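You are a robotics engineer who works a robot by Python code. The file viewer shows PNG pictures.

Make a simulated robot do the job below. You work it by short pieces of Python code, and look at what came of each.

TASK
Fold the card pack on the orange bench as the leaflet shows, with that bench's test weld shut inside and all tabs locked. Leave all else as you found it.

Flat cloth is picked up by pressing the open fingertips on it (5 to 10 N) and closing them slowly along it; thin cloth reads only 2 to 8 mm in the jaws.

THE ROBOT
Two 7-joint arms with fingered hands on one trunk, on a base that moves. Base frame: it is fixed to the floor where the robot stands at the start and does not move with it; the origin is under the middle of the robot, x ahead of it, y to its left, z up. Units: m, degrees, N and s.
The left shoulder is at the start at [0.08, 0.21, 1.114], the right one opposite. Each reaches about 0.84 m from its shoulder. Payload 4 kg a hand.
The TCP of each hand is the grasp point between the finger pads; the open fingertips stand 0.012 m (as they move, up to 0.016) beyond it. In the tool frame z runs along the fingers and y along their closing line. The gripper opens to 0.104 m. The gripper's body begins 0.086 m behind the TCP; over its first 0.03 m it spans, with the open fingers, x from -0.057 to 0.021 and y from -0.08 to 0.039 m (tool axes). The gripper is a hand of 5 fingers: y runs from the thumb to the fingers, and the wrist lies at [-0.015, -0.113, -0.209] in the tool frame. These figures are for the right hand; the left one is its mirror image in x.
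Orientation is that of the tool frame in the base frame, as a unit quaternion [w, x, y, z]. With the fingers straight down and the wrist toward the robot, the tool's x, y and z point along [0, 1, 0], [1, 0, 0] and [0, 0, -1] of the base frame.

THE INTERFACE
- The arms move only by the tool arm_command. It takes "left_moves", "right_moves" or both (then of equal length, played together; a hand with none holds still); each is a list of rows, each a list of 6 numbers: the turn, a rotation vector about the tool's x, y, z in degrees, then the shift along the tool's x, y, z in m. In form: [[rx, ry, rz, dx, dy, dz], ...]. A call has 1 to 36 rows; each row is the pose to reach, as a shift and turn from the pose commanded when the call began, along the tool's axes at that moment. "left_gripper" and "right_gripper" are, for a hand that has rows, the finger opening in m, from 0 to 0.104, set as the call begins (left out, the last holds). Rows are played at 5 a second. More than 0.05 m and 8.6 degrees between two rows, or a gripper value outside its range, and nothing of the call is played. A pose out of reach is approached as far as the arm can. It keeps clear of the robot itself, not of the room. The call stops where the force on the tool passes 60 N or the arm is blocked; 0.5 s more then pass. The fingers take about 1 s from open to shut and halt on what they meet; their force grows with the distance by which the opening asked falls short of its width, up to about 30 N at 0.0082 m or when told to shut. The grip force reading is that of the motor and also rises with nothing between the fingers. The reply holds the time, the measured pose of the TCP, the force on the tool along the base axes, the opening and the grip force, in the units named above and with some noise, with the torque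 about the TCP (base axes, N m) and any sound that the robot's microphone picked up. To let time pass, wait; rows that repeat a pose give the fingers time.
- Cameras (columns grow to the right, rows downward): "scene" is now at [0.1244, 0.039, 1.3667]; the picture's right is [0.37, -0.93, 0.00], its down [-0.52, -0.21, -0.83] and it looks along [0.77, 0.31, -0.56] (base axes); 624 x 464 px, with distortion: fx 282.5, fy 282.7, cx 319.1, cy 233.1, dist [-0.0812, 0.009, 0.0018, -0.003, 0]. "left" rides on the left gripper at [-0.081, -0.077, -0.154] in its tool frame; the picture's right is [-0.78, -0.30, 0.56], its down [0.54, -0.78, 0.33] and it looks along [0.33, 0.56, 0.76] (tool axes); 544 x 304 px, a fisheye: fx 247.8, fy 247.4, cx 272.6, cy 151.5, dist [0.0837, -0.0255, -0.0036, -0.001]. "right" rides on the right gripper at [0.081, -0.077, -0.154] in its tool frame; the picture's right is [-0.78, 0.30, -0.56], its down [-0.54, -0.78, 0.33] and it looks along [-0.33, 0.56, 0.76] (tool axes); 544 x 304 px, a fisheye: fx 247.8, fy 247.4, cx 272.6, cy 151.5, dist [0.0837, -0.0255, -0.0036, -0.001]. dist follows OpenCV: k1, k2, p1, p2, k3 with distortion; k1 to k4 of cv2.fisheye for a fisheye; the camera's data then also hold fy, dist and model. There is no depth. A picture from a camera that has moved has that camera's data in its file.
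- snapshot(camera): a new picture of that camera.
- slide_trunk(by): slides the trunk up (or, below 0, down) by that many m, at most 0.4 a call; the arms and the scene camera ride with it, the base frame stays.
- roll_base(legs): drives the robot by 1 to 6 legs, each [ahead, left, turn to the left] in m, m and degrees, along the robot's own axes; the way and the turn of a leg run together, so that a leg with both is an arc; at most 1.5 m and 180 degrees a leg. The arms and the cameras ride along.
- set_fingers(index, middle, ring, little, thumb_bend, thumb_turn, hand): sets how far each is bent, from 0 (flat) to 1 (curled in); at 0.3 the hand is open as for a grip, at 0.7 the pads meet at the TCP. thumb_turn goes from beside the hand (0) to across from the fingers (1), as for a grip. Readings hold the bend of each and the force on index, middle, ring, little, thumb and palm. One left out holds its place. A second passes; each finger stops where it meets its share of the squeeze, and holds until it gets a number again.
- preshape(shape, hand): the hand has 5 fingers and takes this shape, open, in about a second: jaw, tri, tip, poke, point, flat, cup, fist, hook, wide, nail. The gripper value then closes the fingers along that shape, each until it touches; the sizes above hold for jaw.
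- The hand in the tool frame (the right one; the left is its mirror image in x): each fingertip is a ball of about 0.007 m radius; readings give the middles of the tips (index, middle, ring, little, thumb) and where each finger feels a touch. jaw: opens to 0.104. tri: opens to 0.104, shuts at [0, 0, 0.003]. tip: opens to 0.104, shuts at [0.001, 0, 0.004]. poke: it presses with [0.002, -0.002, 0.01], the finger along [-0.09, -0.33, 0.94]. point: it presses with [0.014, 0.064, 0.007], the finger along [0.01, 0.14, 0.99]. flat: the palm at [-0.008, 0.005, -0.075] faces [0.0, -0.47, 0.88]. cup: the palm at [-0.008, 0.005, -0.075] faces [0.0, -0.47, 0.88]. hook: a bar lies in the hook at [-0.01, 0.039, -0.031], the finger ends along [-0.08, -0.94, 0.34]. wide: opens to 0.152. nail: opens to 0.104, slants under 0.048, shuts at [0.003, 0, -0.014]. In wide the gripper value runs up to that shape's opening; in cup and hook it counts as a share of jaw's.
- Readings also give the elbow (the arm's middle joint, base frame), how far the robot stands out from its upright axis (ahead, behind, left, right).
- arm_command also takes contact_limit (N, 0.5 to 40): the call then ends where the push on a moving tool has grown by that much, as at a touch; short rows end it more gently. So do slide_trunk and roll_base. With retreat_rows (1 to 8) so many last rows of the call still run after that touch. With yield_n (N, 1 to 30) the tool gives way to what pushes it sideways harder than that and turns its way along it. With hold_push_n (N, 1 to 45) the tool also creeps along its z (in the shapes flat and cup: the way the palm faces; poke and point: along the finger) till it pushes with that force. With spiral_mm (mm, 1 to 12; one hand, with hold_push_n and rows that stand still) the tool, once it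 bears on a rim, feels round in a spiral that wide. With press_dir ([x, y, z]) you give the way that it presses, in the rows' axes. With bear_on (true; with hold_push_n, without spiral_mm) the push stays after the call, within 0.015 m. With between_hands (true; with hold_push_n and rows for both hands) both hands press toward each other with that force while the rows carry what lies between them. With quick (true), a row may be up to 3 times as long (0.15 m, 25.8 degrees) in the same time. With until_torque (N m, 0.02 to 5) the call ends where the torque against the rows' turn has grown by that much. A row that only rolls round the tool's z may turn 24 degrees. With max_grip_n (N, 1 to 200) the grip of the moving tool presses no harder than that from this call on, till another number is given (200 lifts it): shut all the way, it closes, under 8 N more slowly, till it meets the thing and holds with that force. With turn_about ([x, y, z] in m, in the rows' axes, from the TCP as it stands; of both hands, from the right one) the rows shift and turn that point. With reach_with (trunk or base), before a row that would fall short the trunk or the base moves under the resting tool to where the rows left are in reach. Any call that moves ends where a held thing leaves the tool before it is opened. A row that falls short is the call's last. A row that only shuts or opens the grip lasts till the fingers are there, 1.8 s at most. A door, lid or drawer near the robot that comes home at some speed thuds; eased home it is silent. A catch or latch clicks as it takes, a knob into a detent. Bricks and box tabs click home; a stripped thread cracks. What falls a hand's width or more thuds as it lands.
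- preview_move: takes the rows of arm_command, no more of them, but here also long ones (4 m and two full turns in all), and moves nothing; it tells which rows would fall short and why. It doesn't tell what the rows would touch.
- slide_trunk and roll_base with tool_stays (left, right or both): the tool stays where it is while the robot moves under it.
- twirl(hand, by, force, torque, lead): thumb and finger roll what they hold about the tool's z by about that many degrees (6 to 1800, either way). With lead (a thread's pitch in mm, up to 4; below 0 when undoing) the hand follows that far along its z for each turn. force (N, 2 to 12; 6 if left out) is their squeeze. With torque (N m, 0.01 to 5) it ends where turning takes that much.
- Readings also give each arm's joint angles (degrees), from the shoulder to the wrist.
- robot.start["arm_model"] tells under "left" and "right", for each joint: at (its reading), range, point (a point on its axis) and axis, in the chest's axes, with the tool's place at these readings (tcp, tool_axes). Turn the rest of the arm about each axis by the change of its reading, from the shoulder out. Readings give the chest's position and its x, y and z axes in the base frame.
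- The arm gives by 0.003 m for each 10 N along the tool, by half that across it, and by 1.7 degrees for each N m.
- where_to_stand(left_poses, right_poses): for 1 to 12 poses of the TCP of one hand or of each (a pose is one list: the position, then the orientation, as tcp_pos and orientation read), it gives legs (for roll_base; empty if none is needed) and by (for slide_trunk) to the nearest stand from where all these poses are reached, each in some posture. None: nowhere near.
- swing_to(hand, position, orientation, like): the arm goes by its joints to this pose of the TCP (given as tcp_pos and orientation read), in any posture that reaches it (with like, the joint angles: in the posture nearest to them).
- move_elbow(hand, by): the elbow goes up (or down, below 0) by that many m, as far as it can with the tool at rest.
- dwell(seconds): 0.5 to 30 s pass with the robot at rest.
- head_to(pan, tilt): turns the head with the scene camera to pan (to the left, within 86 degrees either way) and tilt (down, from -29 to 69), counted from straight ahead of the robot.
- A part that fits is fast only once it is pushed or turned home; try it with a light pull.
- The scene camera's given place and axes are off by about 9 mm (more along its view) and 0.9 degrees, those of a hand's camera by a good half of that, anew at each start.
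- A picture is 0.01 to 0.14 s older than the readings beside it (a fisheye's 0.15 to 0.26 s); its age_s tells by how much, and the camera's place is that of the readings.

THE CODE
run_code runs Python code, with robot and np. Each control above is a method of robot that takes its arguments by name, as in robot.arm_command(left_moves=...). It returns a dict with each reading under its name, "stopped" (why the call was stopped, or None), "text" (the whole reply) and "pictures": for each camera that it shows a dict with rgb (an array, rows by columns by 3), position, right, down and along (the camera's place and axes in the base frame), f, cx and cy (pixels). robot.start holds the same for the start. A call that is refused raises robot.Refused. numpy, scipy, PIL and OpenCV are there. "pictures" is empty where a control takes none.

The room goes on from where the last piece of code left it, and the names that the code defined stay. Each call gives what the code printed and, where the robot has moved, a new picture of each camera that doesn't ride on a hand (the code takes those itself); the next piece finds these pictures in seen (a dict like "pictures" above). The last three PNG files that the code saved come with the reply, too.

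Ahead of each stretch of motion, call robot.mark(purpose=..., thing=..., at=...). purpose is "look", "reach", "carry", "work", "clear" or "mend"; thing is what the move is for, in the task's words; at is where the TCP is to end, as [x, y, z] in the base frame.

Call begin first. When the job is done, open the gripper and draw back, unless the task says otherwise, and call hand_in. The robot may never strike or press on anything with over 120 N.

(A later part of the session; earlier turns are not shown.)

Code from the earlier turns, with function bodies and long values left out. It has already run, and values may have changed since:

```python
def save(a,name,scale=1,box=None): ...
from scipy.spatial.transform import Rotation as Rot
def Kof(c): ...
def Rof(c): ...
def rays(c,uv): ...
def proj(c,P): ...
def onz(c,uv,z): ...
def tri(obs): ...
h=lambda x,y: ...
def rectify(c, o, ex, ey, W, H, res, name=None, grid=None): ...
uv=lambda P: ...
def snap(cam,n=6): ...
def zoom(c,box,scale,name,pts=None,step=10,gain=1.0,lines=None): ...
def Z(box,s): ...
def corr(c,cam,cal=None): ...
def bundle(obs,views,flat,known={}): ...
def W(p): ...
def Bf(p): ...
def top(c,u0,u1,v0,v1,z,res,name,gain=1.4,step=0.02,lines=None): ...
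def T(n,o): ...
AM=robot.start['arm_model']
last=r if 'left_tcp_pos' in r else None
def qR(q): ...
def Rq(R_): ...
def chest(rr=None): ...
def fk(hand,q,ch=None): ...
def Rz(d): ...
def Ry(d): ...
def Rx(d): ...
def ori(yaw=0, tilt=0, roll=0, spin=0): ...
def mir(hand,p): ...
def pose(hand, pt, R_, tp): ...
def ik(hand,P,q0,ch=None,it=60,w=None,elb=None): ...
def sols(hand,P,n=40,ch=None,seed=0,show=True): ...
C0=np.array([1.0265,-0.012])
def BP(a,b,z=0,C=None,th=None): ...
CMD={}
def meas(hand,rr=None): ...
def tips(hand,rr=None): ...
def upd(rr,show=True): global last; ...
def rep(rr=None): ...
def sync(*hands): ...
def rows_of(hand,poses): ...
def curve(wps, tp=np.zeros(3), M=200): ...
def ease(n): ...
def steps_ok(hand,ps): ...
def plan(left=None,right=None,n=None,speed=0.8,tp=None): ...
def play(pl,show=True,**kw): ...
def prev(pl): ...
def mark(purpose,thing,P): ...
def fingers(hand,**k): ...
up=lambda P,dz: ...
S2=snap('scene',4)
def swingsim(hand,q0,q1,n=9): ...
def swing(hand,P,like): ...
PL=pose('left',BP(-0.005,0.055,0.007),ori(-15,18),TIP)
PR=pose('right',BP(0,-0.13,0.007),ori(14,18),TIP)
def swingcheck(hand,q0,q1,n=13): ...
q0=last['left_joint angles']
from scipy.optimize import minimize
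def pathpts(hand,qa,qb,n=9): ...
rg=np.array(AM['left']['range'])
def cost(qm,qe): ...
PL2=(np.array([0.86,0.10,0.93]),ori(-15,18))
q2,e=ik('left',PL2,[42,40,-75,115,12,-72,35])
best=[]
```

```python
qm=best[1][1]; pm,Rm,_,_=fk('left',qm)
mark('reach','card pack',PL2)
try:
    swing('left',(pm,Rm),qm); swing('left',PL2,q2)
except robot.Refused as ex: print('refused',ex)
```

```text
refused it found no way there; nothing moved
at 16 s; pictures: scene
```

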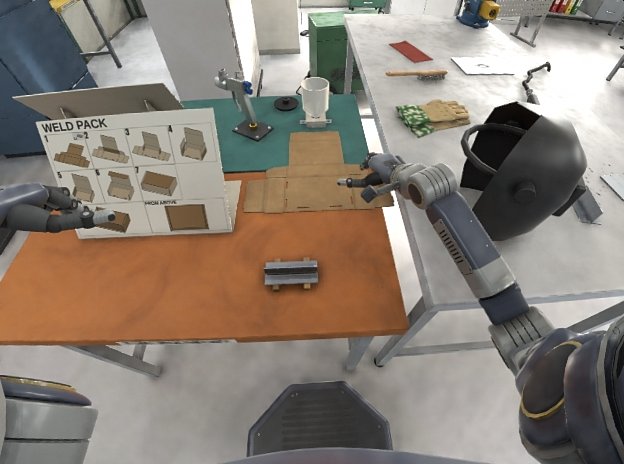

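```python
done=False
for tgt,like in (([0.78,0.19,0.97],[-85,-8,76,130,7,-78,0]),([0.76,0.24,0.97],[-95,-25,100,130,25,-80,0]),([0.76,0.22,0.97],[-80,10,70,130,7,-78,0])):
    P=(np.array(tgt),ori(-15,18)); qm,e=ik('left',P,like); print(qm.round(),e,swingcheck('left',q0,qm))
    try:
        swing('left',P,qm); done=True; break
    except robot.Refused as ex: print('refused',ex)
```

```text
[-104.  -19.  106.  137.   25.  -83.    3.] 2.1393284909131162e-05 (np.float64(0.0), np.float64(0.039), np.float64(0.97))
t 17.8 stopped: None
left [0.7797 0.1896 0.9713] err [-0.3 -0.4  1.3] 0.2deg F [-0.5  0.3 -0.4] ff [0.0, 0.0, 0.1, 0.1, 0.1, 0.0] q [-98, -40, 92, 137, 29, -74, 23] elb [0.45 0.42 0.96]
right [ 0.9704 -0.1473  0.8788] err [ 0.2  0.6 -0.1] 0.1deg F [ 0.9 -0.1  0. ] ff [0.0, 0.1, 0.0, 0.0, 0.1, 0.1] q [45, 38, -63, 92, 24, -53, 12] elb [ 0.55 -0.33  0.94]
at 18 s; pictures: scene
```

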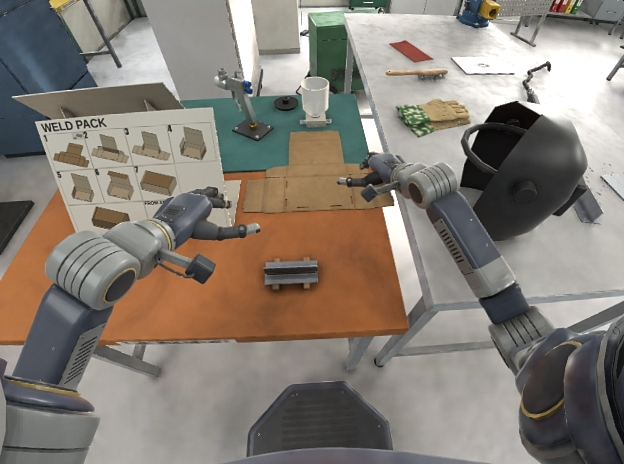

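```python
q0=last['left_joint angles']
pl=plan(left=[up(PL,0.05)]); prev(pl)
for tgt in ([0.86,0.10,0.93],[0.84,0.12,0.97],[0.80,0.15,0.97],[0.88,0.09,1.0]):
  for tl in (18,40):
    print(tgt,tl)
    for q,el,wr,mg in sols('left',(np.array(tgt),ori(-15,tl)),16,show=False):
        if q[5]<0 and mg>3 and q[1]<75: print('  ',q.round(),el.round(2),np.array(swingcheck('left',q0,q)))
```

```text
left hand would fall short: row 2, 3, 4, 5, 6, 7, 8 (row 2: joint 1 at its end (1 is at the shoulder); short by 0.018 m and 0.0 degrees; another posture of the arm reaches the last pose; with reach_with the robot looks for a place from which the rows are in reach)
left fingertips at the last pose, as now bent (base frame): [[0.945, 0.381, 0.864], [0.945, 0.398, 0.863], [0.943, 0.415, 0.867], [0.932, 0.43, 0.884], [0.888, 0.291, 0.899]]
[0.86, 0.1, 0.93] 18
   [-78.  46.  86. 117. -13. -70. -44.] [0.47 0.01 0.97] [0.02  0.043 0.91 ]
   [ 41.  26. -66. 117.   8. -73.  22.] [0.52 0.32 0.91] [0.067 0.146 0.863]
   [ 49.  42. -83. 117.  13. -70.  38.] [0.55 0.39 0.96] [0.049 0.16  0.881]
[0.86, 0.1, 0.93] 40
   [ 91. -57. -63. 119.  29. -55. -86.] [ 0.43 -0.03  1.03] [0.193 0.337 0.737]
   [ 84. -45. -66. 119.  27. -49. -71.] [0.4  0.01 0.97] [0.174 0.284 0.756]
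   [-97.  43. 114. 119.  27. -48. -69.] [0.4  0.02 0.97] [0.    0.032 0.93 ]
   [ 81. -39. -67. 119.  26. -46. -64.] [0.39 0.03 0.96] [0.164 0.261 0.766]
   [  98.   15. -121.  119.  -10.  -36.   22.] [0.41 0.31 0.9 ] [0.07  0.133 0.86 ]
[0.84, 0.12, 0.97] 18
   [-73.  45.  78. 124. -14. -82. -42.] [0.48 0.02 0.97] [0.044 0.045 0.926]
   [ 49.  40. -74. 124.  18. -79.  32.] [0.55 0.38 0.95] [0.082 0.147 0.888]
   [ 53.  58. -86. 124.  23. -73.  49.] [0.58 0.44 1.02] [0.066 0.209 0.904]
[0.84, 0.12, 0.97] 40
   [ 88. -48. -68. 127.  23. -59. -69.] [ 0.41 -0.    0.99] [0.197 0.284 0.773]
   [-99.  37. 111. 127.  21. -54. -55.] [0.39 0.04 0.95] [0.    0.024 0.97 ]
   [ 73. -26. -68. 127.  19. -50. -42.] [0.38 0.1  0.92] [0.155 0.198 0.815]
   [ 61. -17. -62. 127.  15. -47. -29.] [0.38 0.15 0.9 ] [0.133 0.163 0.837]
[0.8, 0.15, 0.97] 18
   [-72.  32.  78. 133.  -4. -89. -36.] [0.47 0.07 0.93] [0.032 0.033 0.938]
   [ 55.  20. -65. 133.  15. -84.  11.] [0.48 0.31 0.9 ] [0.089 0.136 0.881]
   [ 65.  38. -82. 133.  21. -79.  28.] [0.5  0.4  0.95] [0.072 0.138 0.898]
   [ 66.  52. -89. 133.  24. -73.  41.] [0.52 0.45 1.  ] [0.062 0.193 0.908]
[0.8, 0.15, 0.97] 40
   [ 84. -47. -56. 134.  32. -66. -72.] [0.4  0.   0.99] [0.173 0.262 0.797]
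   [-104.   40.  126.  134.   32.  -61.  -63.] [0.38 0.03 0.96] [0.    0.044 0.97 ]
   [ 62. -29. -47. 134.  31. -54. -50.] [0.35 0.09 0.93] [0.134 0.18  0.836]
   [ 39. -21. -32. 134.  27. -48. -36.] [0.34 0.15 0.91] [0.107 0.135 0.863]
   [ 103.   39. -126.  134.  -10.  -38.   41.] [0.38 0.41 0.96] [0.065 0.171 0.905]
[0.88, 0.09, 1.0] 18
   [-69.  59.  73. 115. -26. -78. -45.] [ 0.51 -0.02  1.02] [0.061 0.071 0.911]
   [ 34.  48. -63. 115.  20. -82.  35.] [0.61 0.36 0.98] [0.087 0.171 0.884]
[0.88, 0.09, 1.0] 40
   [-84.  29.  83. 122.   6. -53. -34.] [0.43 0.08 0.92] [0.011 0.024 0.96 ]
   [  99.  -22. -104.  122.    4.  -53.  -25.] [0.44 0.12 0.9 ] [0.173 0.222 0.799]
   [ 48.  18. -71. 122.  -4. -53.  21.] [0.48 0.3  0.9 ] [0.098 0.132 0.874]
   [ 54.  29. -83. 122.  -6. -54.  35.] [0.51 0.35 0.92] [0.088 0.131 0.883]
at 18 s; pictures: scene
```

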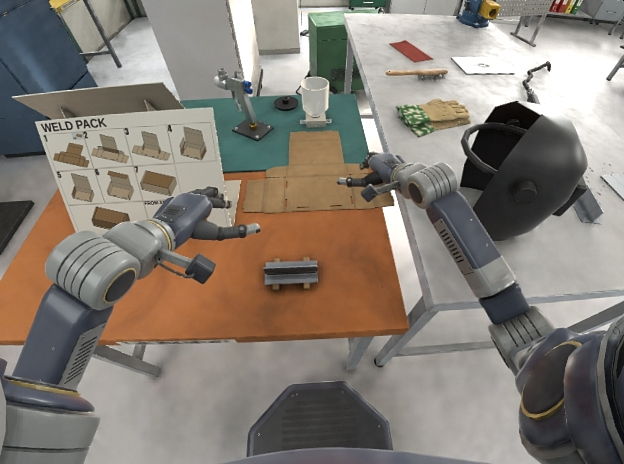

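```python
cands=[([0.86,0.10,0.95],18,[49,45,-83,119,15,-72,40]),([0.88,0.09,0.95],18,[30,35,-60,112,10,-72,28]),([0.88,0.09,0.96],18,[-50,25,45,112,-5,-78,-15]),([0.88,0.09,0.96],18,[-72,40,75,112,-12,-72,-35])]
for tgt,tl,like in cands:
    P=(np.array(tgt),ori(-15,tl)); qm,e=ik('left',P,like); print(qm.round(),e,swingcheck('left',q0,qm))
    try:
        swing('left',P,qm); break
    except robot.Refused as ex: print('refused',ex)
```

```text
[ 47.  46. -81. 118.  16. -73.  41.] 9.264777909212698e-07 (np.float64(0.062), np.float64(0.168), np.float64(0.888))
refused it found no way there; nothing moved
[ 34.  33. -61. 114.  11. -76.  25.] 5.206983764022468e-06 (np.float64(0.083), np.float64(0.157), np.float64(0.867))
refused it found no way there; nothing moved
[-51.  27.  43. 114.  -7. -79. -16.] 5.5568982415563575e-06 (np.float64(0.081), np.float64(0.093), np.float64(0.879))
refused it found no way there; nothing moved
[-69.  44.  71. 114. -16. -75. -35.] 1.019660168485438e-05 (np.float64(0.06), np.float64(0.067), np.float64(0.9))
refused it found no way there; nothing moved
at 18 s; pictures: scene
```

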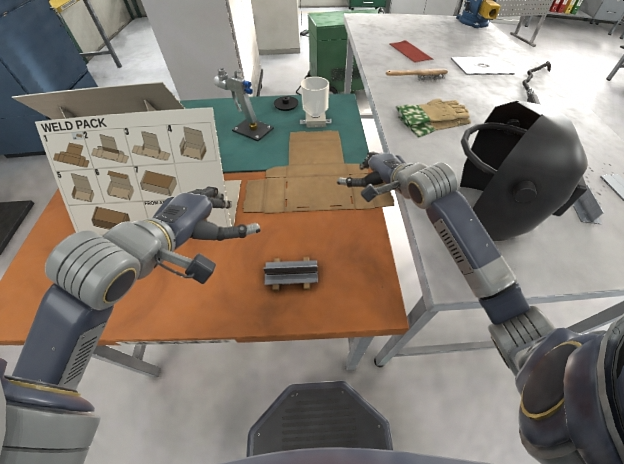

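```python
upd(robot.move_elbow(hand='left',by=-0.1))
q0=last['left_joint angles']
for tgt,tl,like in cands+[(list(up(PL,0.09)[0]),18,[25,42,-66,88,10,-57,35])]:
    P=(np.array(tgt),ori(-15,tl)); qm,e=ik('left',P,like); print(tgt,qm.round(),np.array(swingcheck('left',q0,qm)))
prev(plan(left=[up(PL,0.05)]))
```

```text
t 18.9 stopped: None
  > left hand out of reach, approached as far as the arm can: row 1
left [0.7797 0.1888 0.9699] err [-0.3 -1.2 -0.1] 0.2deg F [-0.4 -0.1 -0.5] ff [0.1, 0.1, 0.1, 0.1, 0.0, 0.0] q [-105, -18, 106, 137, 24, -84, 3] elb [0.44 0.32 0.9 ]
right [ 0.9705 -0.1478  0.8784] err [ 0.2  0.1 -0.5] 0.1deg F [ 0.1  0.8 -0.1] ff [0.1, 0.0, 0.0, 0.1, 0.1, 0.0] q [45, 37, -63, 91, 24, -53, 12] elb [ 0.55 -0.33  0.94]
[0.86, 0.1, 0.95] [ 47.  46. -81. 118.  16. -73.  41.] [0.02  0.166 0.93 ]
[0.88, 0.09, 0.95] [ 34.  33. -61. 114.  11. -76.  25.] [0.038 0.103 0.912]
[0.88, 0.09, 0.96] [-51.  27.  43. 114.  -7. -79. -16.] [0.066 0.079 0.894]
[0.88, 0.09, 0.96] [-69.  44.  71. 114. -16. -75. -35.] [0.062 0.07  0.898]
[np.float64(0.9654784836003412), np.float64(0.05490509153682526), np.float64(0.8888966951389111)] [ 26.  43. -65.  89.  11. -58.  35.] [0.    0.166 0.889]
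left hand would fall short: row 2, 3, 4, 5, 6, 7, 8 (row 2: joint 1 at its end (1 is at the shoulder); short by 0.018 m and 0.0 degrees; another posture of the arm reaches the last pose; with reach_with the robot looks for a place from which the rows are in reach)
left fingertips at the last pose, as now bent (base frame): [[0.945, 0.381, 0.864], [0.945, 0.398, 0.863], [0.943, 0.415, 0.867], [0.932, 0.43, 0.884], [0.888, 0.291, 0.899]]
at 19 s; pictures: scene
```

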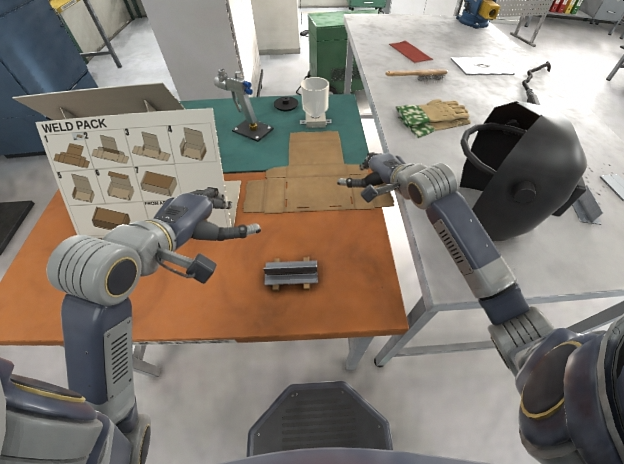

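```python
for tgt,tl,like in [([0.88,0.09,0.93],18,[38,38,-70,112,11,-70,32]),([0.86,0.10,0.95],18,[47,46,-81,118,16,-73,41]),([0.88,0.09,0.95],18,[34,33,-61,114,11,-76,25])]:
    P=(np.array(tgt),ori(-15,tl)); qm,e=ik('left',P,like); print(qm.round(),e,np.array(swingcheck('left',q0,qm))); swingsim('left',q0,qm,7)
    try:
        swing('left',P,qm); break
    except robot.Refused as ex: print('refused',ex)
```

```text
[ 41.  36. -72. 112.  11. -71.  31.] 2.863807694767635e-06 [0.014 0.121 0.916]
  tcp [0.78 0.19 0.97] wrist [0.62 0.25 1.13] elbow [0.44 0.32 0.9 ]
  tcp [0.76 0.13 0.92] wrist [0.62 0.22 1.1 ] elbow [0.41 0.27 0.89]
  tcp [0.76 0.07 0.92] wrist [0.64 0.19 1.09] elbow [0.42 0.23 0.88]
  tcp [0.79 0.02 0.96] wrist [0.66 0.16 1.1 ] elbow [0.46 0.2  0.88]
  tcp [0.83 0.   1.  ] wrist [0.68 0.14 1.13] elbow [0.51 0.22 0.89]
  tcp [0.86 0.02 0.99] wrist [0.7  0.13 1.13] elbow [0.55 0.27 0.91]
  tcp [0.88 0.09 0.93] wrist [0.72 0.15 1.09] elbow [0.56 0.35 0.94]
t 25.2 stopped: None
left [0.8805 0.0894 0.9299] err [ 0.5 -0.6 -0.1] 0.4deg F [-0.9 -0.3  0.5] ff [0.0, 0.0, 0.1, 0.0, 0.1, 0.0] q [43, 43, -79, 113, 13, -70, 39] elb [0.58 0.38 0.96]
right [ 0.9706 -0.1477  0.8785] err [ 0.3  0.2 -0.4] 0.1deg F [-0.   0.2  0.3] ff [0.1, 0.0, 0.0, 0.0, 0.1, 0.0] q [45, 37, -63, 92, 24, -53, 12] elb [ 0.55 -0.33  0.94]
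at 25 s; pictures: scene
```

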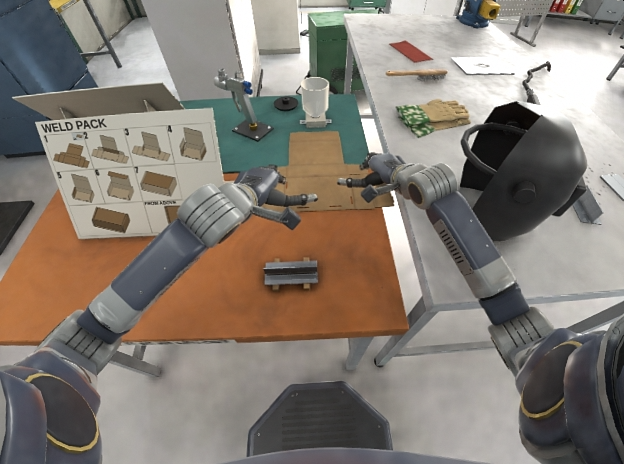

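```python
L3,R3=snap('left'),snap('right')
pl=plan(left=[up(PL,0.018)],right=[up(PR,0.018)]); prev(pl)
mark('reach','card pack',PL)
play(pl)
L4,R4,S4=snap('left'),snap('right'),snap('scene')
save(L4['rgb']*1.2,'a.png',2.2); save(np.clip(R4['rgb']*1.3,0,255),'b.png',2.2)
save(np.clip(L4['rgb']*1.2,0,255),'a.png',2.2)
print(tips('left'),tips('right'))
```

```text
every row is in reach
left fingertips at the last pose, as now bent (base frame): [[0.945, 0.381, 0.832], [0.945, 0.398, 0.831], [0.943, 0.415, 0.835], [0.932, 0.43, 0.852], [0.889, 0.291, 0.867]]
right fingertips at the last pose, as now bent (base frame): [[1.007, 0.224, 0.832], [1.018, 0.211, 0.831], [1.026, 0.196, 0.835], [1.029, 0.178, 0.854], [0.907, 0.258, 0.867]]
t 26.7 stopped: None
  > left joints allow a turn about the tool's z of: [30.0, -150.0]
  > right joints allow a turn about the tool's z of: [180.0, -170.0]
left [0.9646 0.0546 0.8151] err [-0.8 -0.3 -1.8] 0.4deg F [0.5 0.4 0.4] ff [0.0, 0.1, 0.0, 0.1, 0.0, 0.0] q [29, 42, -78, 82, 5, -47, 45] elb [0.6  0.34 0.96]
right [ 0.9713 -0.1519  0.8182] err [1.1 1.1 1.3] 0.2deg F [ 0.3 -0.  -0.2] ff [0.1, 0.1, 0.1, 0.0, 0.0, 0.0] q [47, 32, -67, 85, 22, -43, 8] elb [ 0.53 -0.32  0.92]
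[[ 1.0179  0.0344  0.8297]
 [ 1.0228  0.0505  0.8291]
 [ 1.0265  0.0667  0.8345]
 [ 1.0217  0.0847  0.8496]
 [ 0.9341 -0.0306  0.8648]] [[ 1.0245 -0.1324  0.8334]
 [ 1.0299 -0.1482  0.8323]
 [ 1.0323 -0.1653  0.8368]
 [ 1.0288 -0.183   0.8546]
 [ 0.9419 -0.0662  0.8687]]
at 27 s; pictures: scene, b.png, a.png
```

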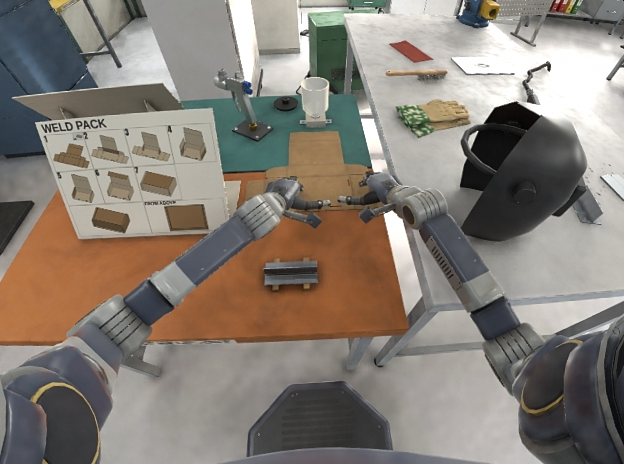

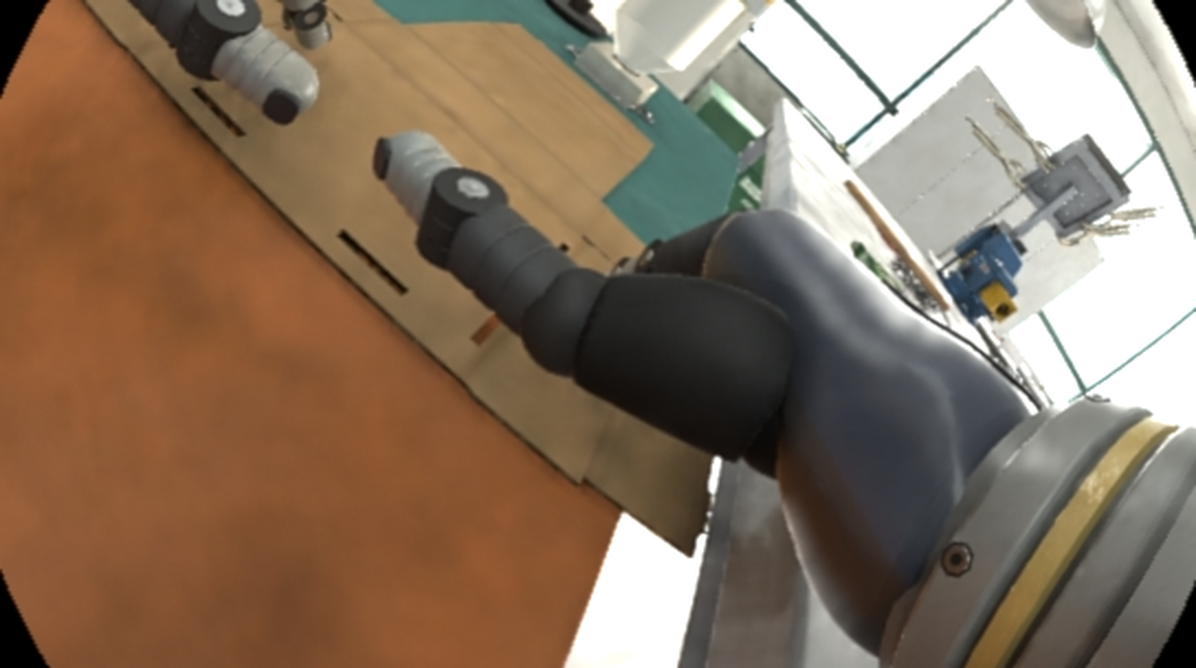

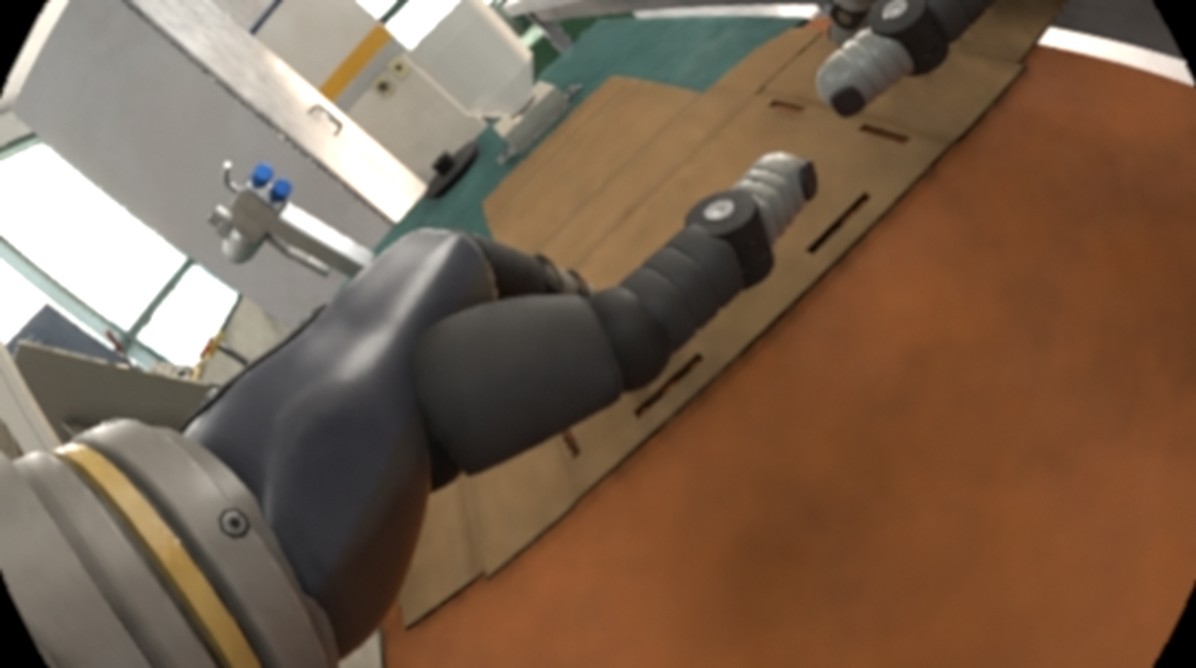

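```python
def line(hand,d,n):
    p,R_=CMD[hand]; return [(p+np.array(d)*(i+1)/n,R_) for i in range(n)]
pl={'left':line('left',[0,0,-0.0235],6),'right':line('right',[0,0,-0.0265],6)}
play(pl,contact_limit=2.5)
print(tips('left'),tips('right'))
print(last['text'])
```

```text
t 28.6 stopped: stopped in row 6 (right hand): the force on the tool changed by as much as was asked; the commanded pose now lies on the row's line, as far along as the tool got
  > left joints allow a turn about the tool's z of: [30.0, -140.0]
  > right joints allow a turn about the tool's z of: [180.0, -160.0]
  > stopped in row 6 (right hand): the force on the tool changed by as much as was asked; the commanded pose now lies on the row's line, as far along as the tool got
left [0.9654 0.055  0.7976] err [-0.   0.1  4.2] 0.4deg F [-0.1  0.  -0.3] ff [0.0, 0.0, 0.0, 0.0, 0.0, 0.0] q [29, 40, -77, 79, 3, -44, 45] elb [0.6  0.33 0.95]
right [ 0.9704 -0.153   0.7939] err [ 0.1 -0.1  3.5] 0.2deg F [-0.2  0.4  0.9] ff [0.1, 0.3, 0.0, 0.1, 0.0, 0.1] q [47, 30, -67, 82, 22, -39, 7] elb [ 0.52 -0.31  0.92]
[[ 1.0187  0.0349  0.8122]
 [ 1.0236  0.0509  0.8116]
 [ 1.0273  0.0671  0.817 ]
 [ 1.0225  0.0851  0.8321]
 [ 0.9349 -0.0302  0.8473]] [[ 1.0243 -0.133   0.8097]
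 [ 1.0289 -0.1494  0.808 ]
 [ 1.0314 -0.1664  0.8125]
 [ 1.0278 -0.1842  0.8303]
 [ 0.941  -0.0673  0.8444]]
time: 28.6
left_tcp_pos: [0.8884, 0.3819, 0.7976]
left_orientation: [0.103, 0.668, 0.728, 0.114]
left_ft_force: [-0.1, 0.0, -0.3]
left_torque: [0.01, -0.02, 0.03]
left_grip_width: 0.0965
left_grasp_force: 0.1
left_shape: fingers
left_bend: [0.3, 0.3, 0.3, 0.3, 0.78, 0.23]
left_finger forces: [0.0, 0.0, 0.0, 0.0, 0.0, 0.0]
left_fingertips: [[-0.0056, 0.0584, 0.0033], [0.0112, 0.0588, 0.0041], [0.0278, 0.0598, -0.0012], [0.044, 0.0555, -0.0184], [-0.0901, 0.0081, -0.0498]]
left_joint angles: [28.6, 39.7, -77.4, 79.0, 3.0, -44.2, 45.2]
left_elbow: [0.4468, 0.5189, 0.9525]
right_tcp_pos: [0.9642, 0.1881, 0.7939]
right_orientation: [0.073, 0.463, 0.872, 0.14]
right_ft_force: [-0.3, 0.3, 0.9]
right_torque: [0.0, -0.06, -0.01]
right_grip_width: 0.0961
right_grasp_force: 0.8
right_shape: fingers
right_bend: [0.3, 0.3, 0.3, 0.3, 0.78, 0.24]
right_finger forces: [0.1, 0.3, 0.0, 0.1, 0.0, 0.1]
right_fingertips: [[0.0063, 0.0592, 0.0028], [-0.0107, 0.0592, 0.0046], [-0.0278, 0.0589, -0.0003], [-0.0441, 0.0571, -0.0197], [0.0904, 0.0084, -0.0502]]
right_joint angles: [47.3, 30.3, -66.9, 81.5, 22.0, -38.9, 7.0]
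right_elbow: [0.5994, -0.1149, 0.9196]
left joints allow a turn about the tool's z of: [30.0, -140.0]
right joints allow a turn about the tool's z of: [180.0, -160.0]
trunk travel left (down, up): [-0.559, 0.281]
robot x, y, heading: [0.3336, 0.1367, 20.0]
stands out: [0.683, 0.27, 0.393, 0.399]
chest position: [0.3366, 0.1391, 1.1844]
chest axes: [[0.9394, 0.3427, -0.0026], [-0.3427, 0.9394, 0.0003], [0.0026, 0.0006, 1.0]]
head pan, tilt: [-3.1, 54.1]
stopped in row 6 (right hand): the force on the tool changed by as much as was asked; the commanded pose now lies on the row's line, as far along as the tool got
at 29 s; pictures: scene
```

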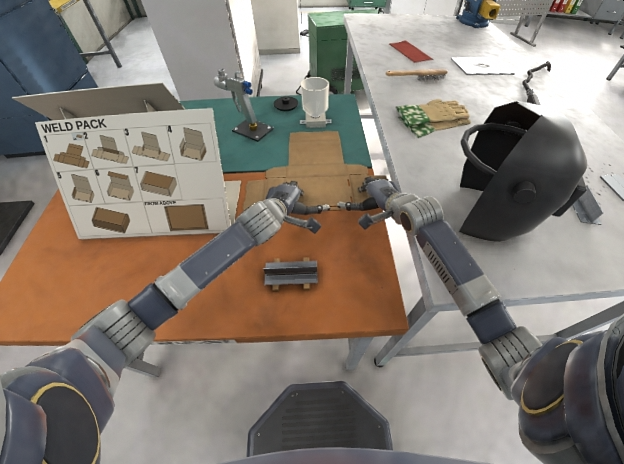

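```python
ZC=0.8017
def carry_with(P,Ca,tha,Cb,thb):
    Rr=Rz(thb-tha); return (Rr@(P[0]-np.r_[Ca,0])+np.r_[Cb,0],Rr@P[1])
C1=np.array([0.908,-0.012]); th1=-27
sL=up(CMD['left'],-0.0042); sR=up(CMD['right'],-0.0008)
pl={'left':[sL]*4,'right':[sR]*4}
for t in ease(11):
    for hd,s_ in(('left',sL),('right',sR)): pl[hd].append(carry_with(s_,C0,0,C0+(C1-C0)*t,th1*t))
prev(pl)
mark('work','card pack',pl['left'][-1])
play(pl,hold_push_n=4,press_dir=[0,-0.309,0.951])
print(tips('left'),tips('right'))
L5,R5,S5=snap('left'),snap('right'),snap('scene')
save(np.clip(L5['rgb']*1.2,0,255),'a.png',2.2); save(np.clip(R5['rgb']*1.3,0,255),'b.png',2.2)
top(corr(S5,'scene'),0.65,1.25,-0.3,0.3,ZC,0.0006,'c.png',1.1,0.05)
```

```text
every row is in reach
left fingertips at the last pose, as now bent (base frame): [[0.855, 0.346, 0.807], [0.862, 0.362, 0.806], [0.868, 0.378, 0.81], [0.865, 0.396, 0.827], [0.764, 0.292, 0.842]]
right fingertips at the last pose, as now bent (base frame): [[0.84, 0.179, 0.809], [0.843, 0.163, 0.808], [0.843, 0.145, 0.812], [0.837, 0.129, 0.83], [0.766, 0.255, 0.843]]
t 32.1 stopped: stopped in row 15 (right hand): the arm was blocked (hand on something outside); the commanded pose is now the measured one
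  > left_touch: [[-0.0057, 0.0569, 0.0072], [0.0099, 0.0618, 0.0104], -, -, -]
  > right_touch: [-, [-0.0091, 0.0613, 0.0111], -, -, -]
  > left joints allow a turn about the tool's z of: [310.0, -190.0]
  > right joints allow a turn about the tool's z of: [0.0, -290.0]
  > the right forearm leant on something, up to 35 N
  > hardest press of base, trunk or arm so far: 32 N
  > stops so far: 1
  > stopped in row 15 (right hand): the arm was blocked (hand on something outside); the commanded pose is now the measured one
left [0.8928 0.0724 0.7927] err [ 8.8 -3.  -0.7] 3.2deg F [-0.1  0.6  2.5] ff [0.8, 1.8, 0.0, 0.0, 0.0, 0.1] q [52, 51, -104, 90, 34, -24, 19] elb [0.57 0.42 1.  ]
right [ 0.8158 -0.1193  0.7931] err [21.8 -7.1  0. ] 2.7deg F [ 0.9 -0.2  2.1] ff [0.2, 1.5, 0.0, 0.0, 0.1, 0.1] q [55, -29, -56, 109, -34, -36, 12] elb [ 0.34 -0.08  0.93]
[[0.9326 0.0317 0.8094]
 [0.9447 0.0441 0.81  ]
 [0.9538 0.0584 0.8135]
 [0.9565 0.0771 0.8284]
 [0.8291 0.008  0.8422]] [[ 0.8729 -0.1233  0.8097]
 [ 0.8723 -0.1405  0.8091]
 [ 0.8654 -0.1566  0.8128]
 [ 0.8546 -0.1711  0.8306]
 [ 0.8239 -0.0286  0.8427]]
at 32 s; hardest press of base, trunk or arm so far: 32 N; pictures: scene, a.png, b.png, c.png
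```

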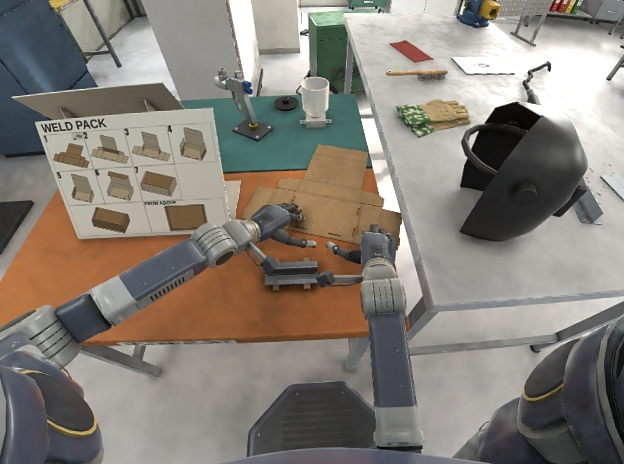

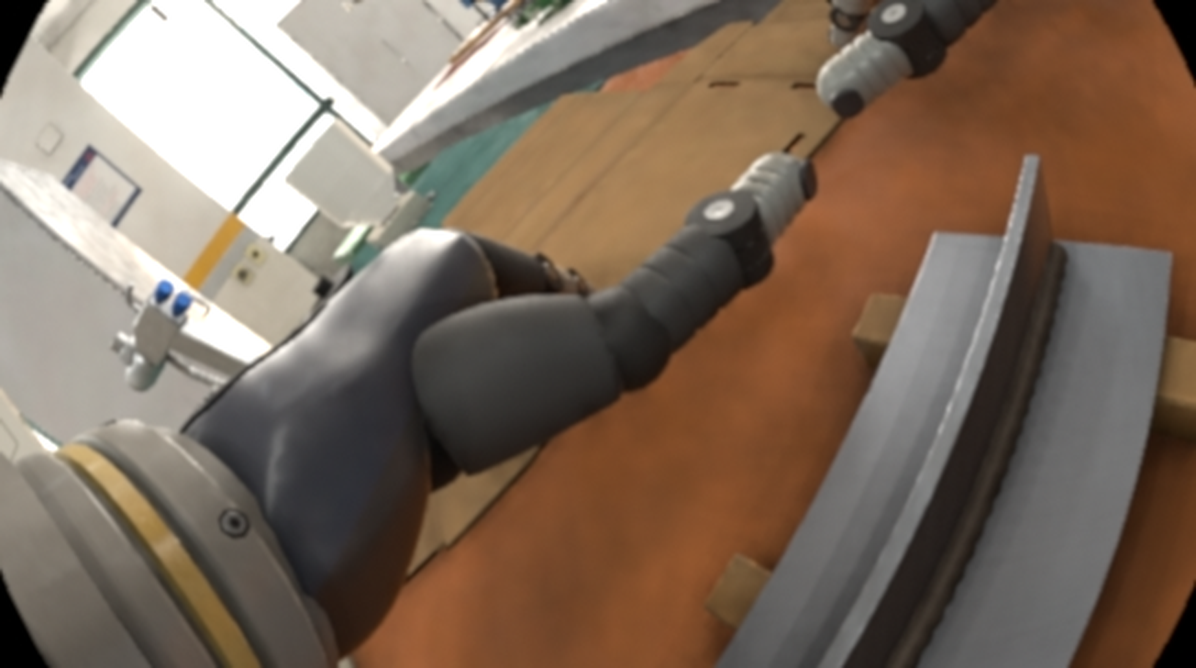

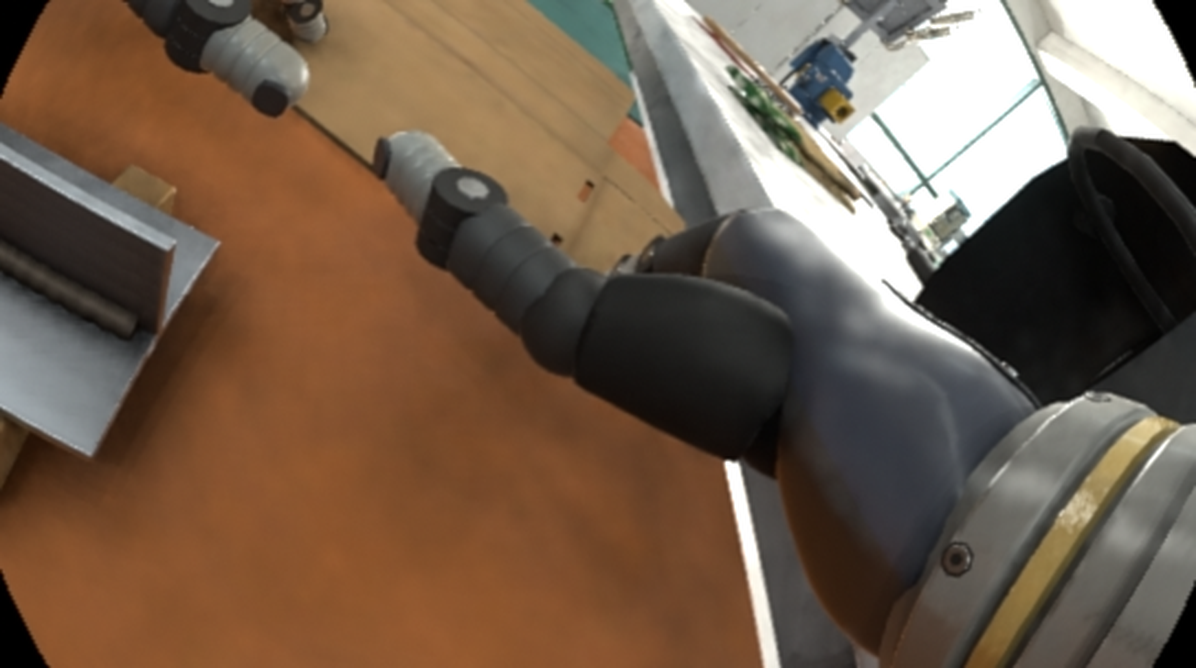

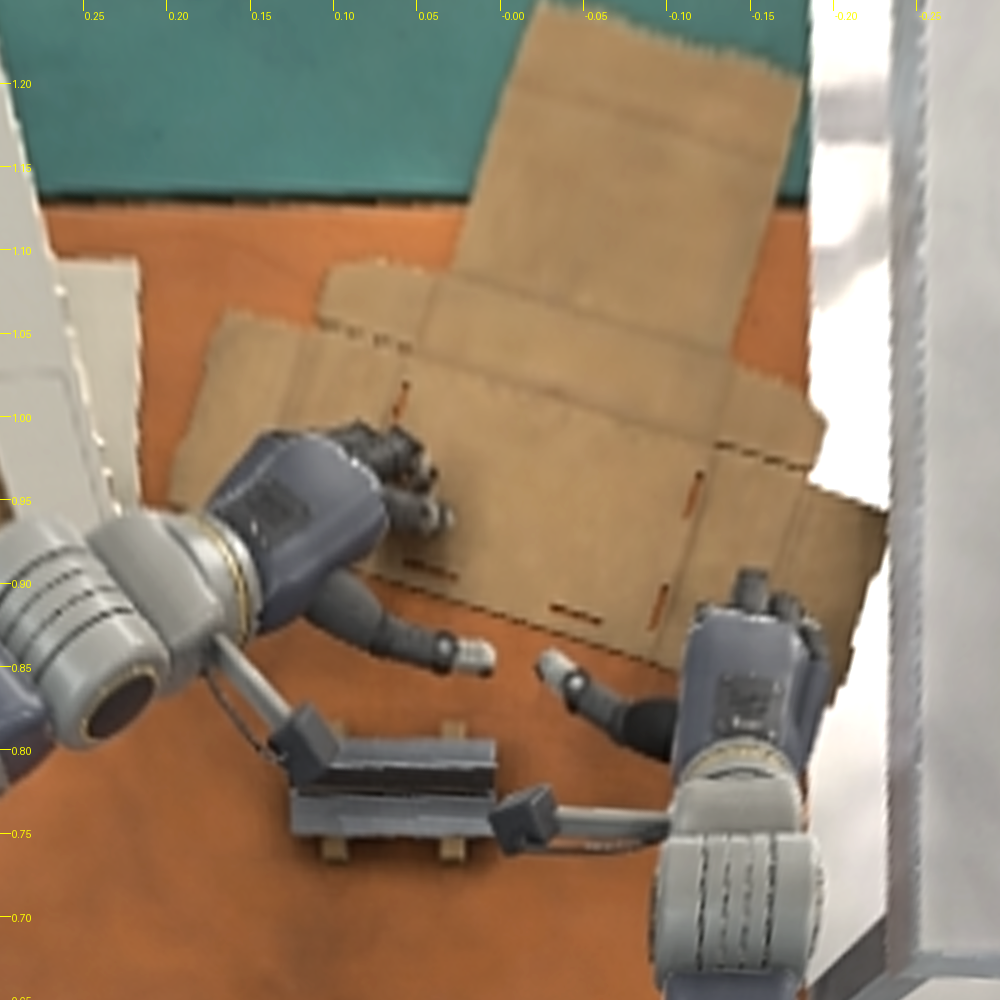

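```python
zoom(R3,(60,0,360,260),4,'a.png',gain=1.4,step=20)
zoom(R4,(40,0,340,280),4,'b.png',gain=1.5,step=20)
zoom(L4,(170,0,500,300),4,'c.png',gain=1.4,step=20)
```

```text
at 32 s; hardest press of base, trunk or arm so far: 32 N; pictures: a.png, b.png, c.png
```

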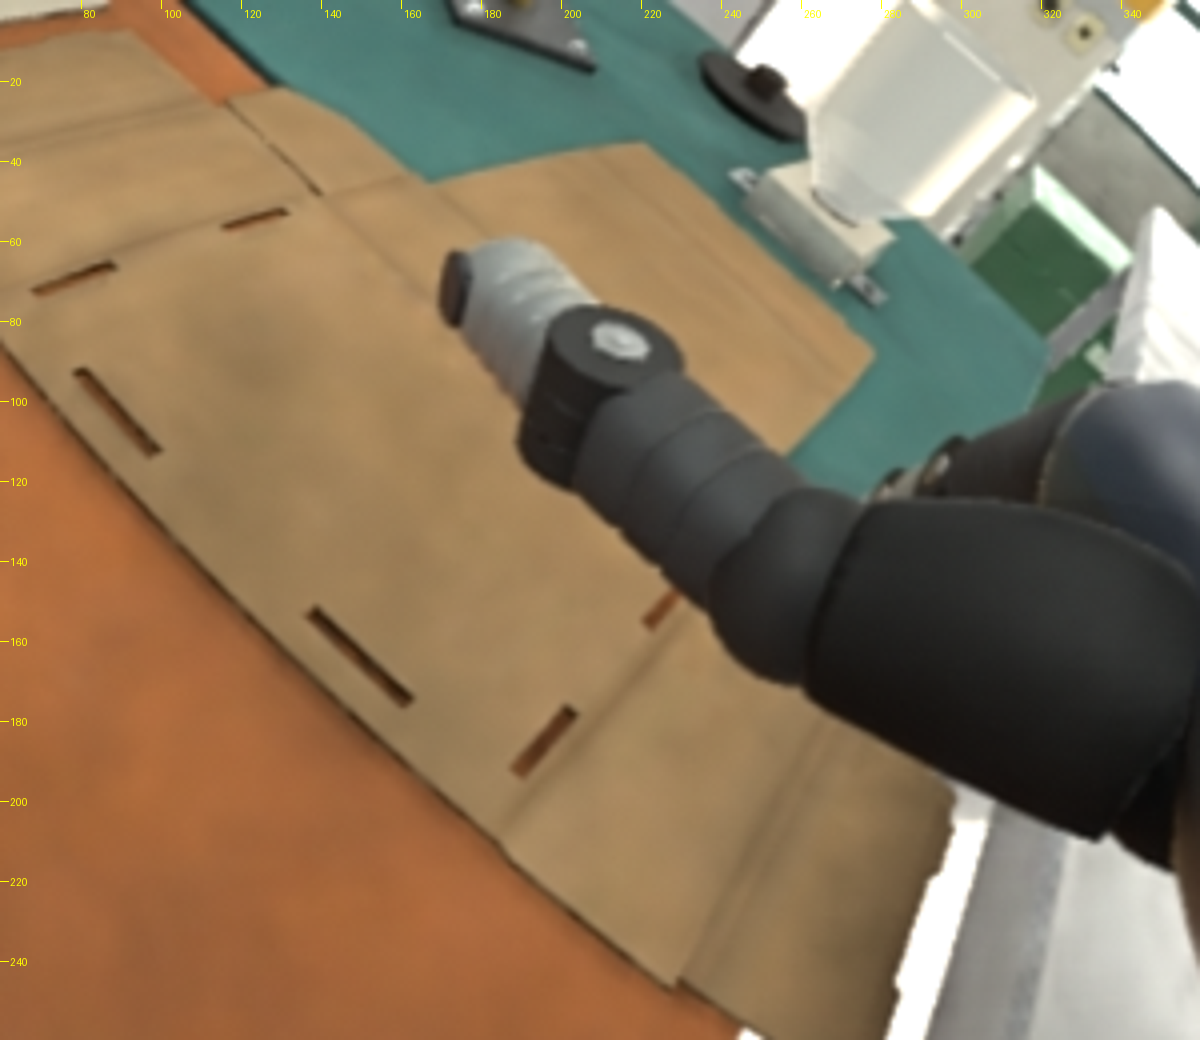

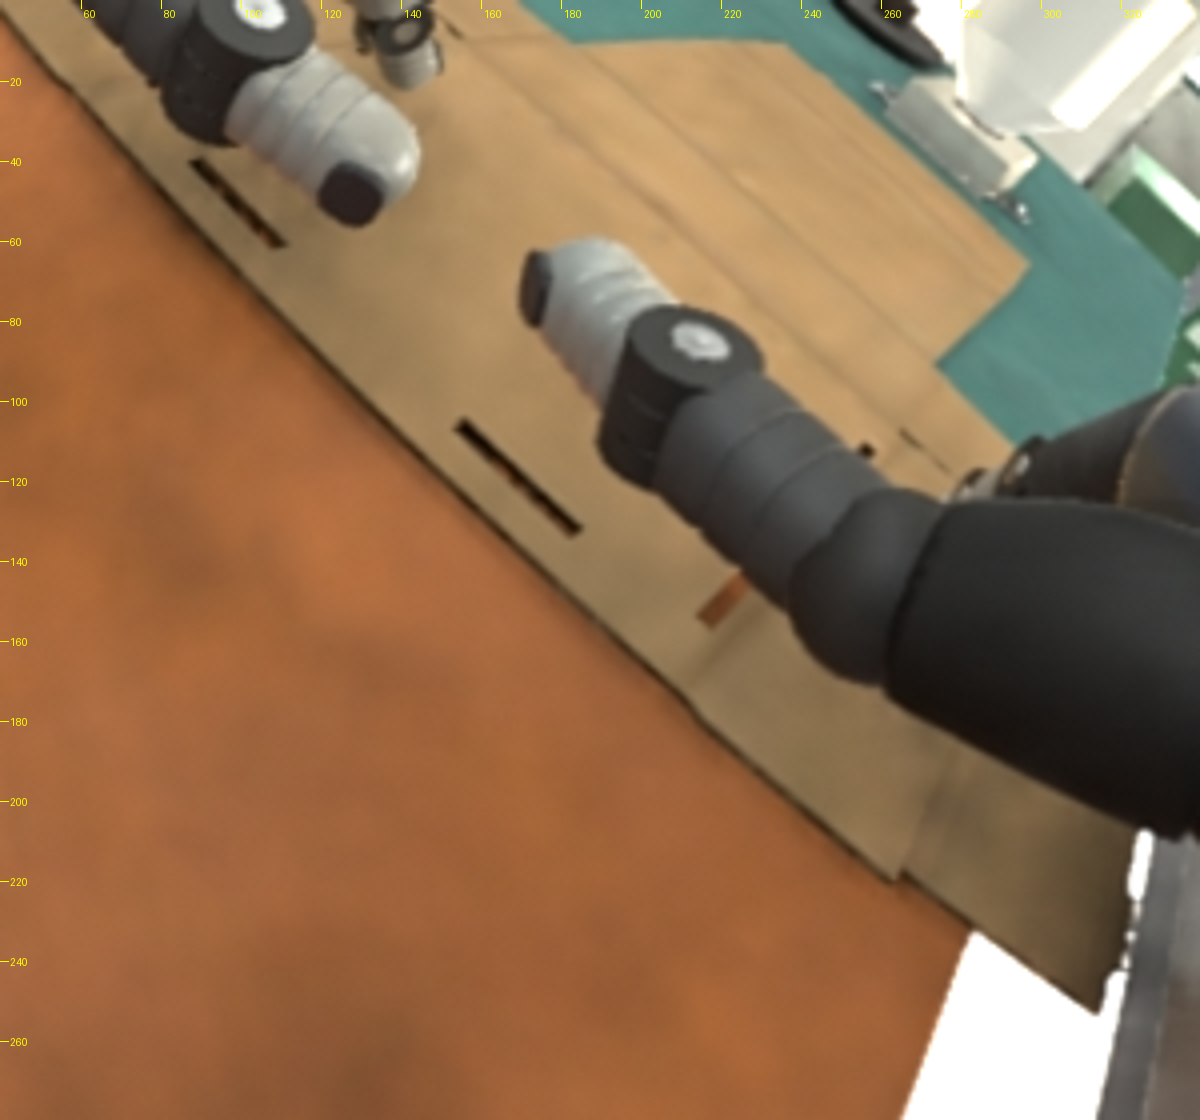

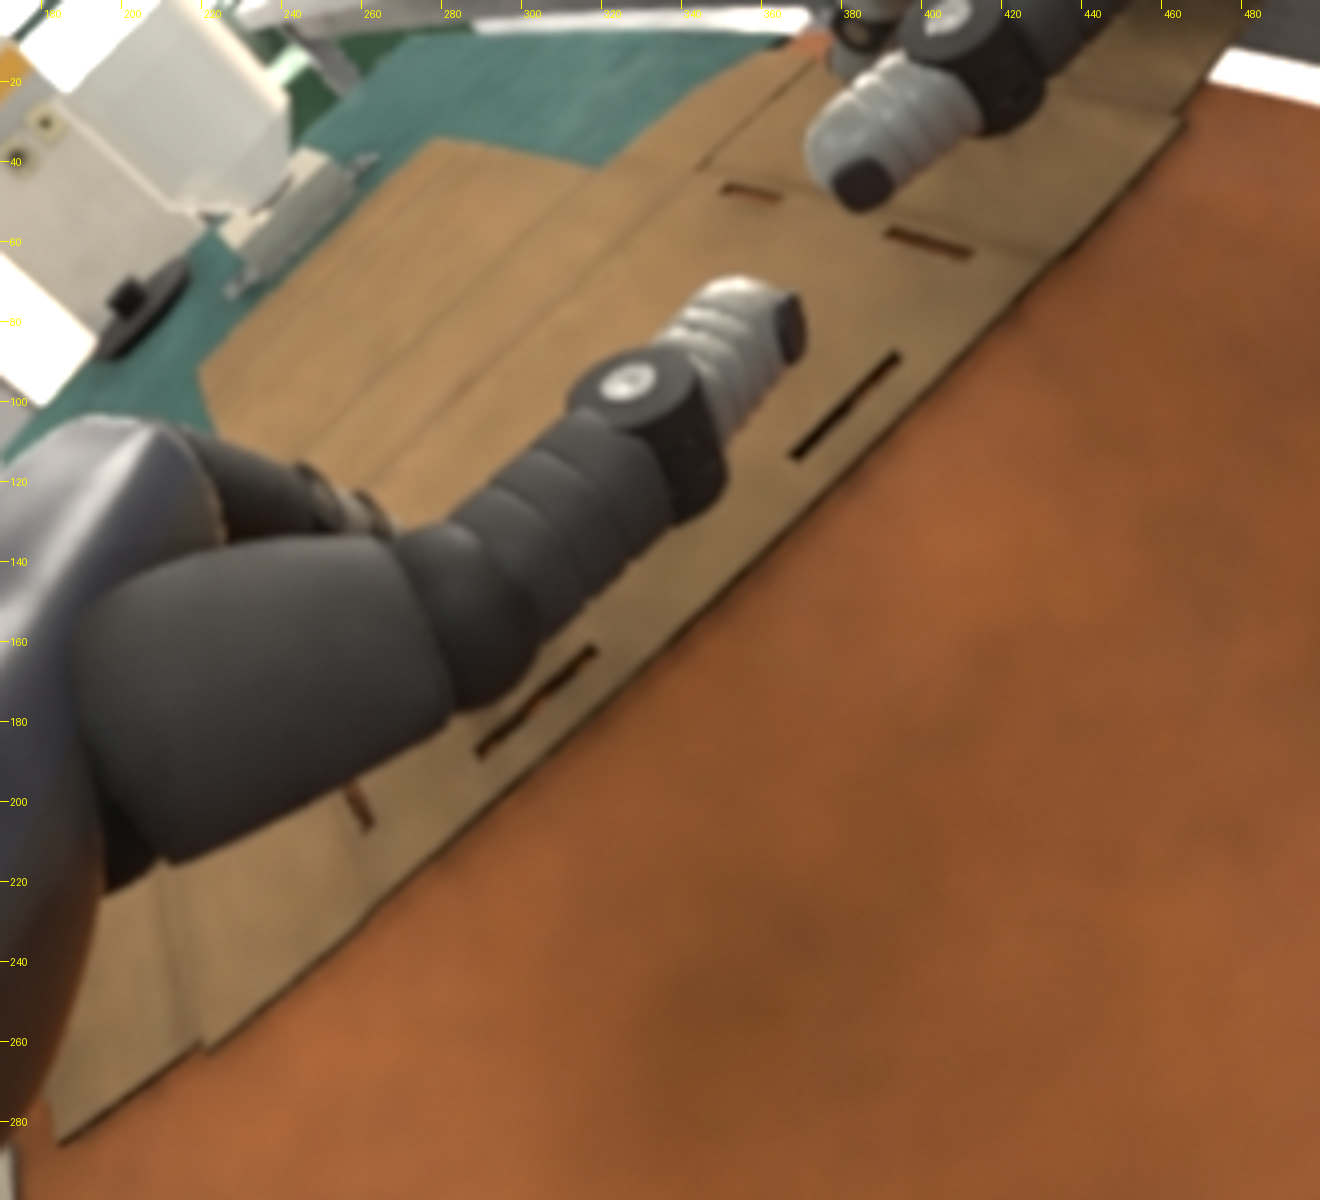

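```python
zoom(S2,(225,120,415,300),6,'a.png',gain=1.2)
zoom(L5,(300,50,544,304),4,'b.png',gain=1.3,step=20)
zoom(R5,(0,0,200,230),4,'c.png',gain=1.5,step=20)
```

```text
at 32 s; hardest press of base, trunk or arm so far: 32 N; pictures: a.png, b.png, c.png
```

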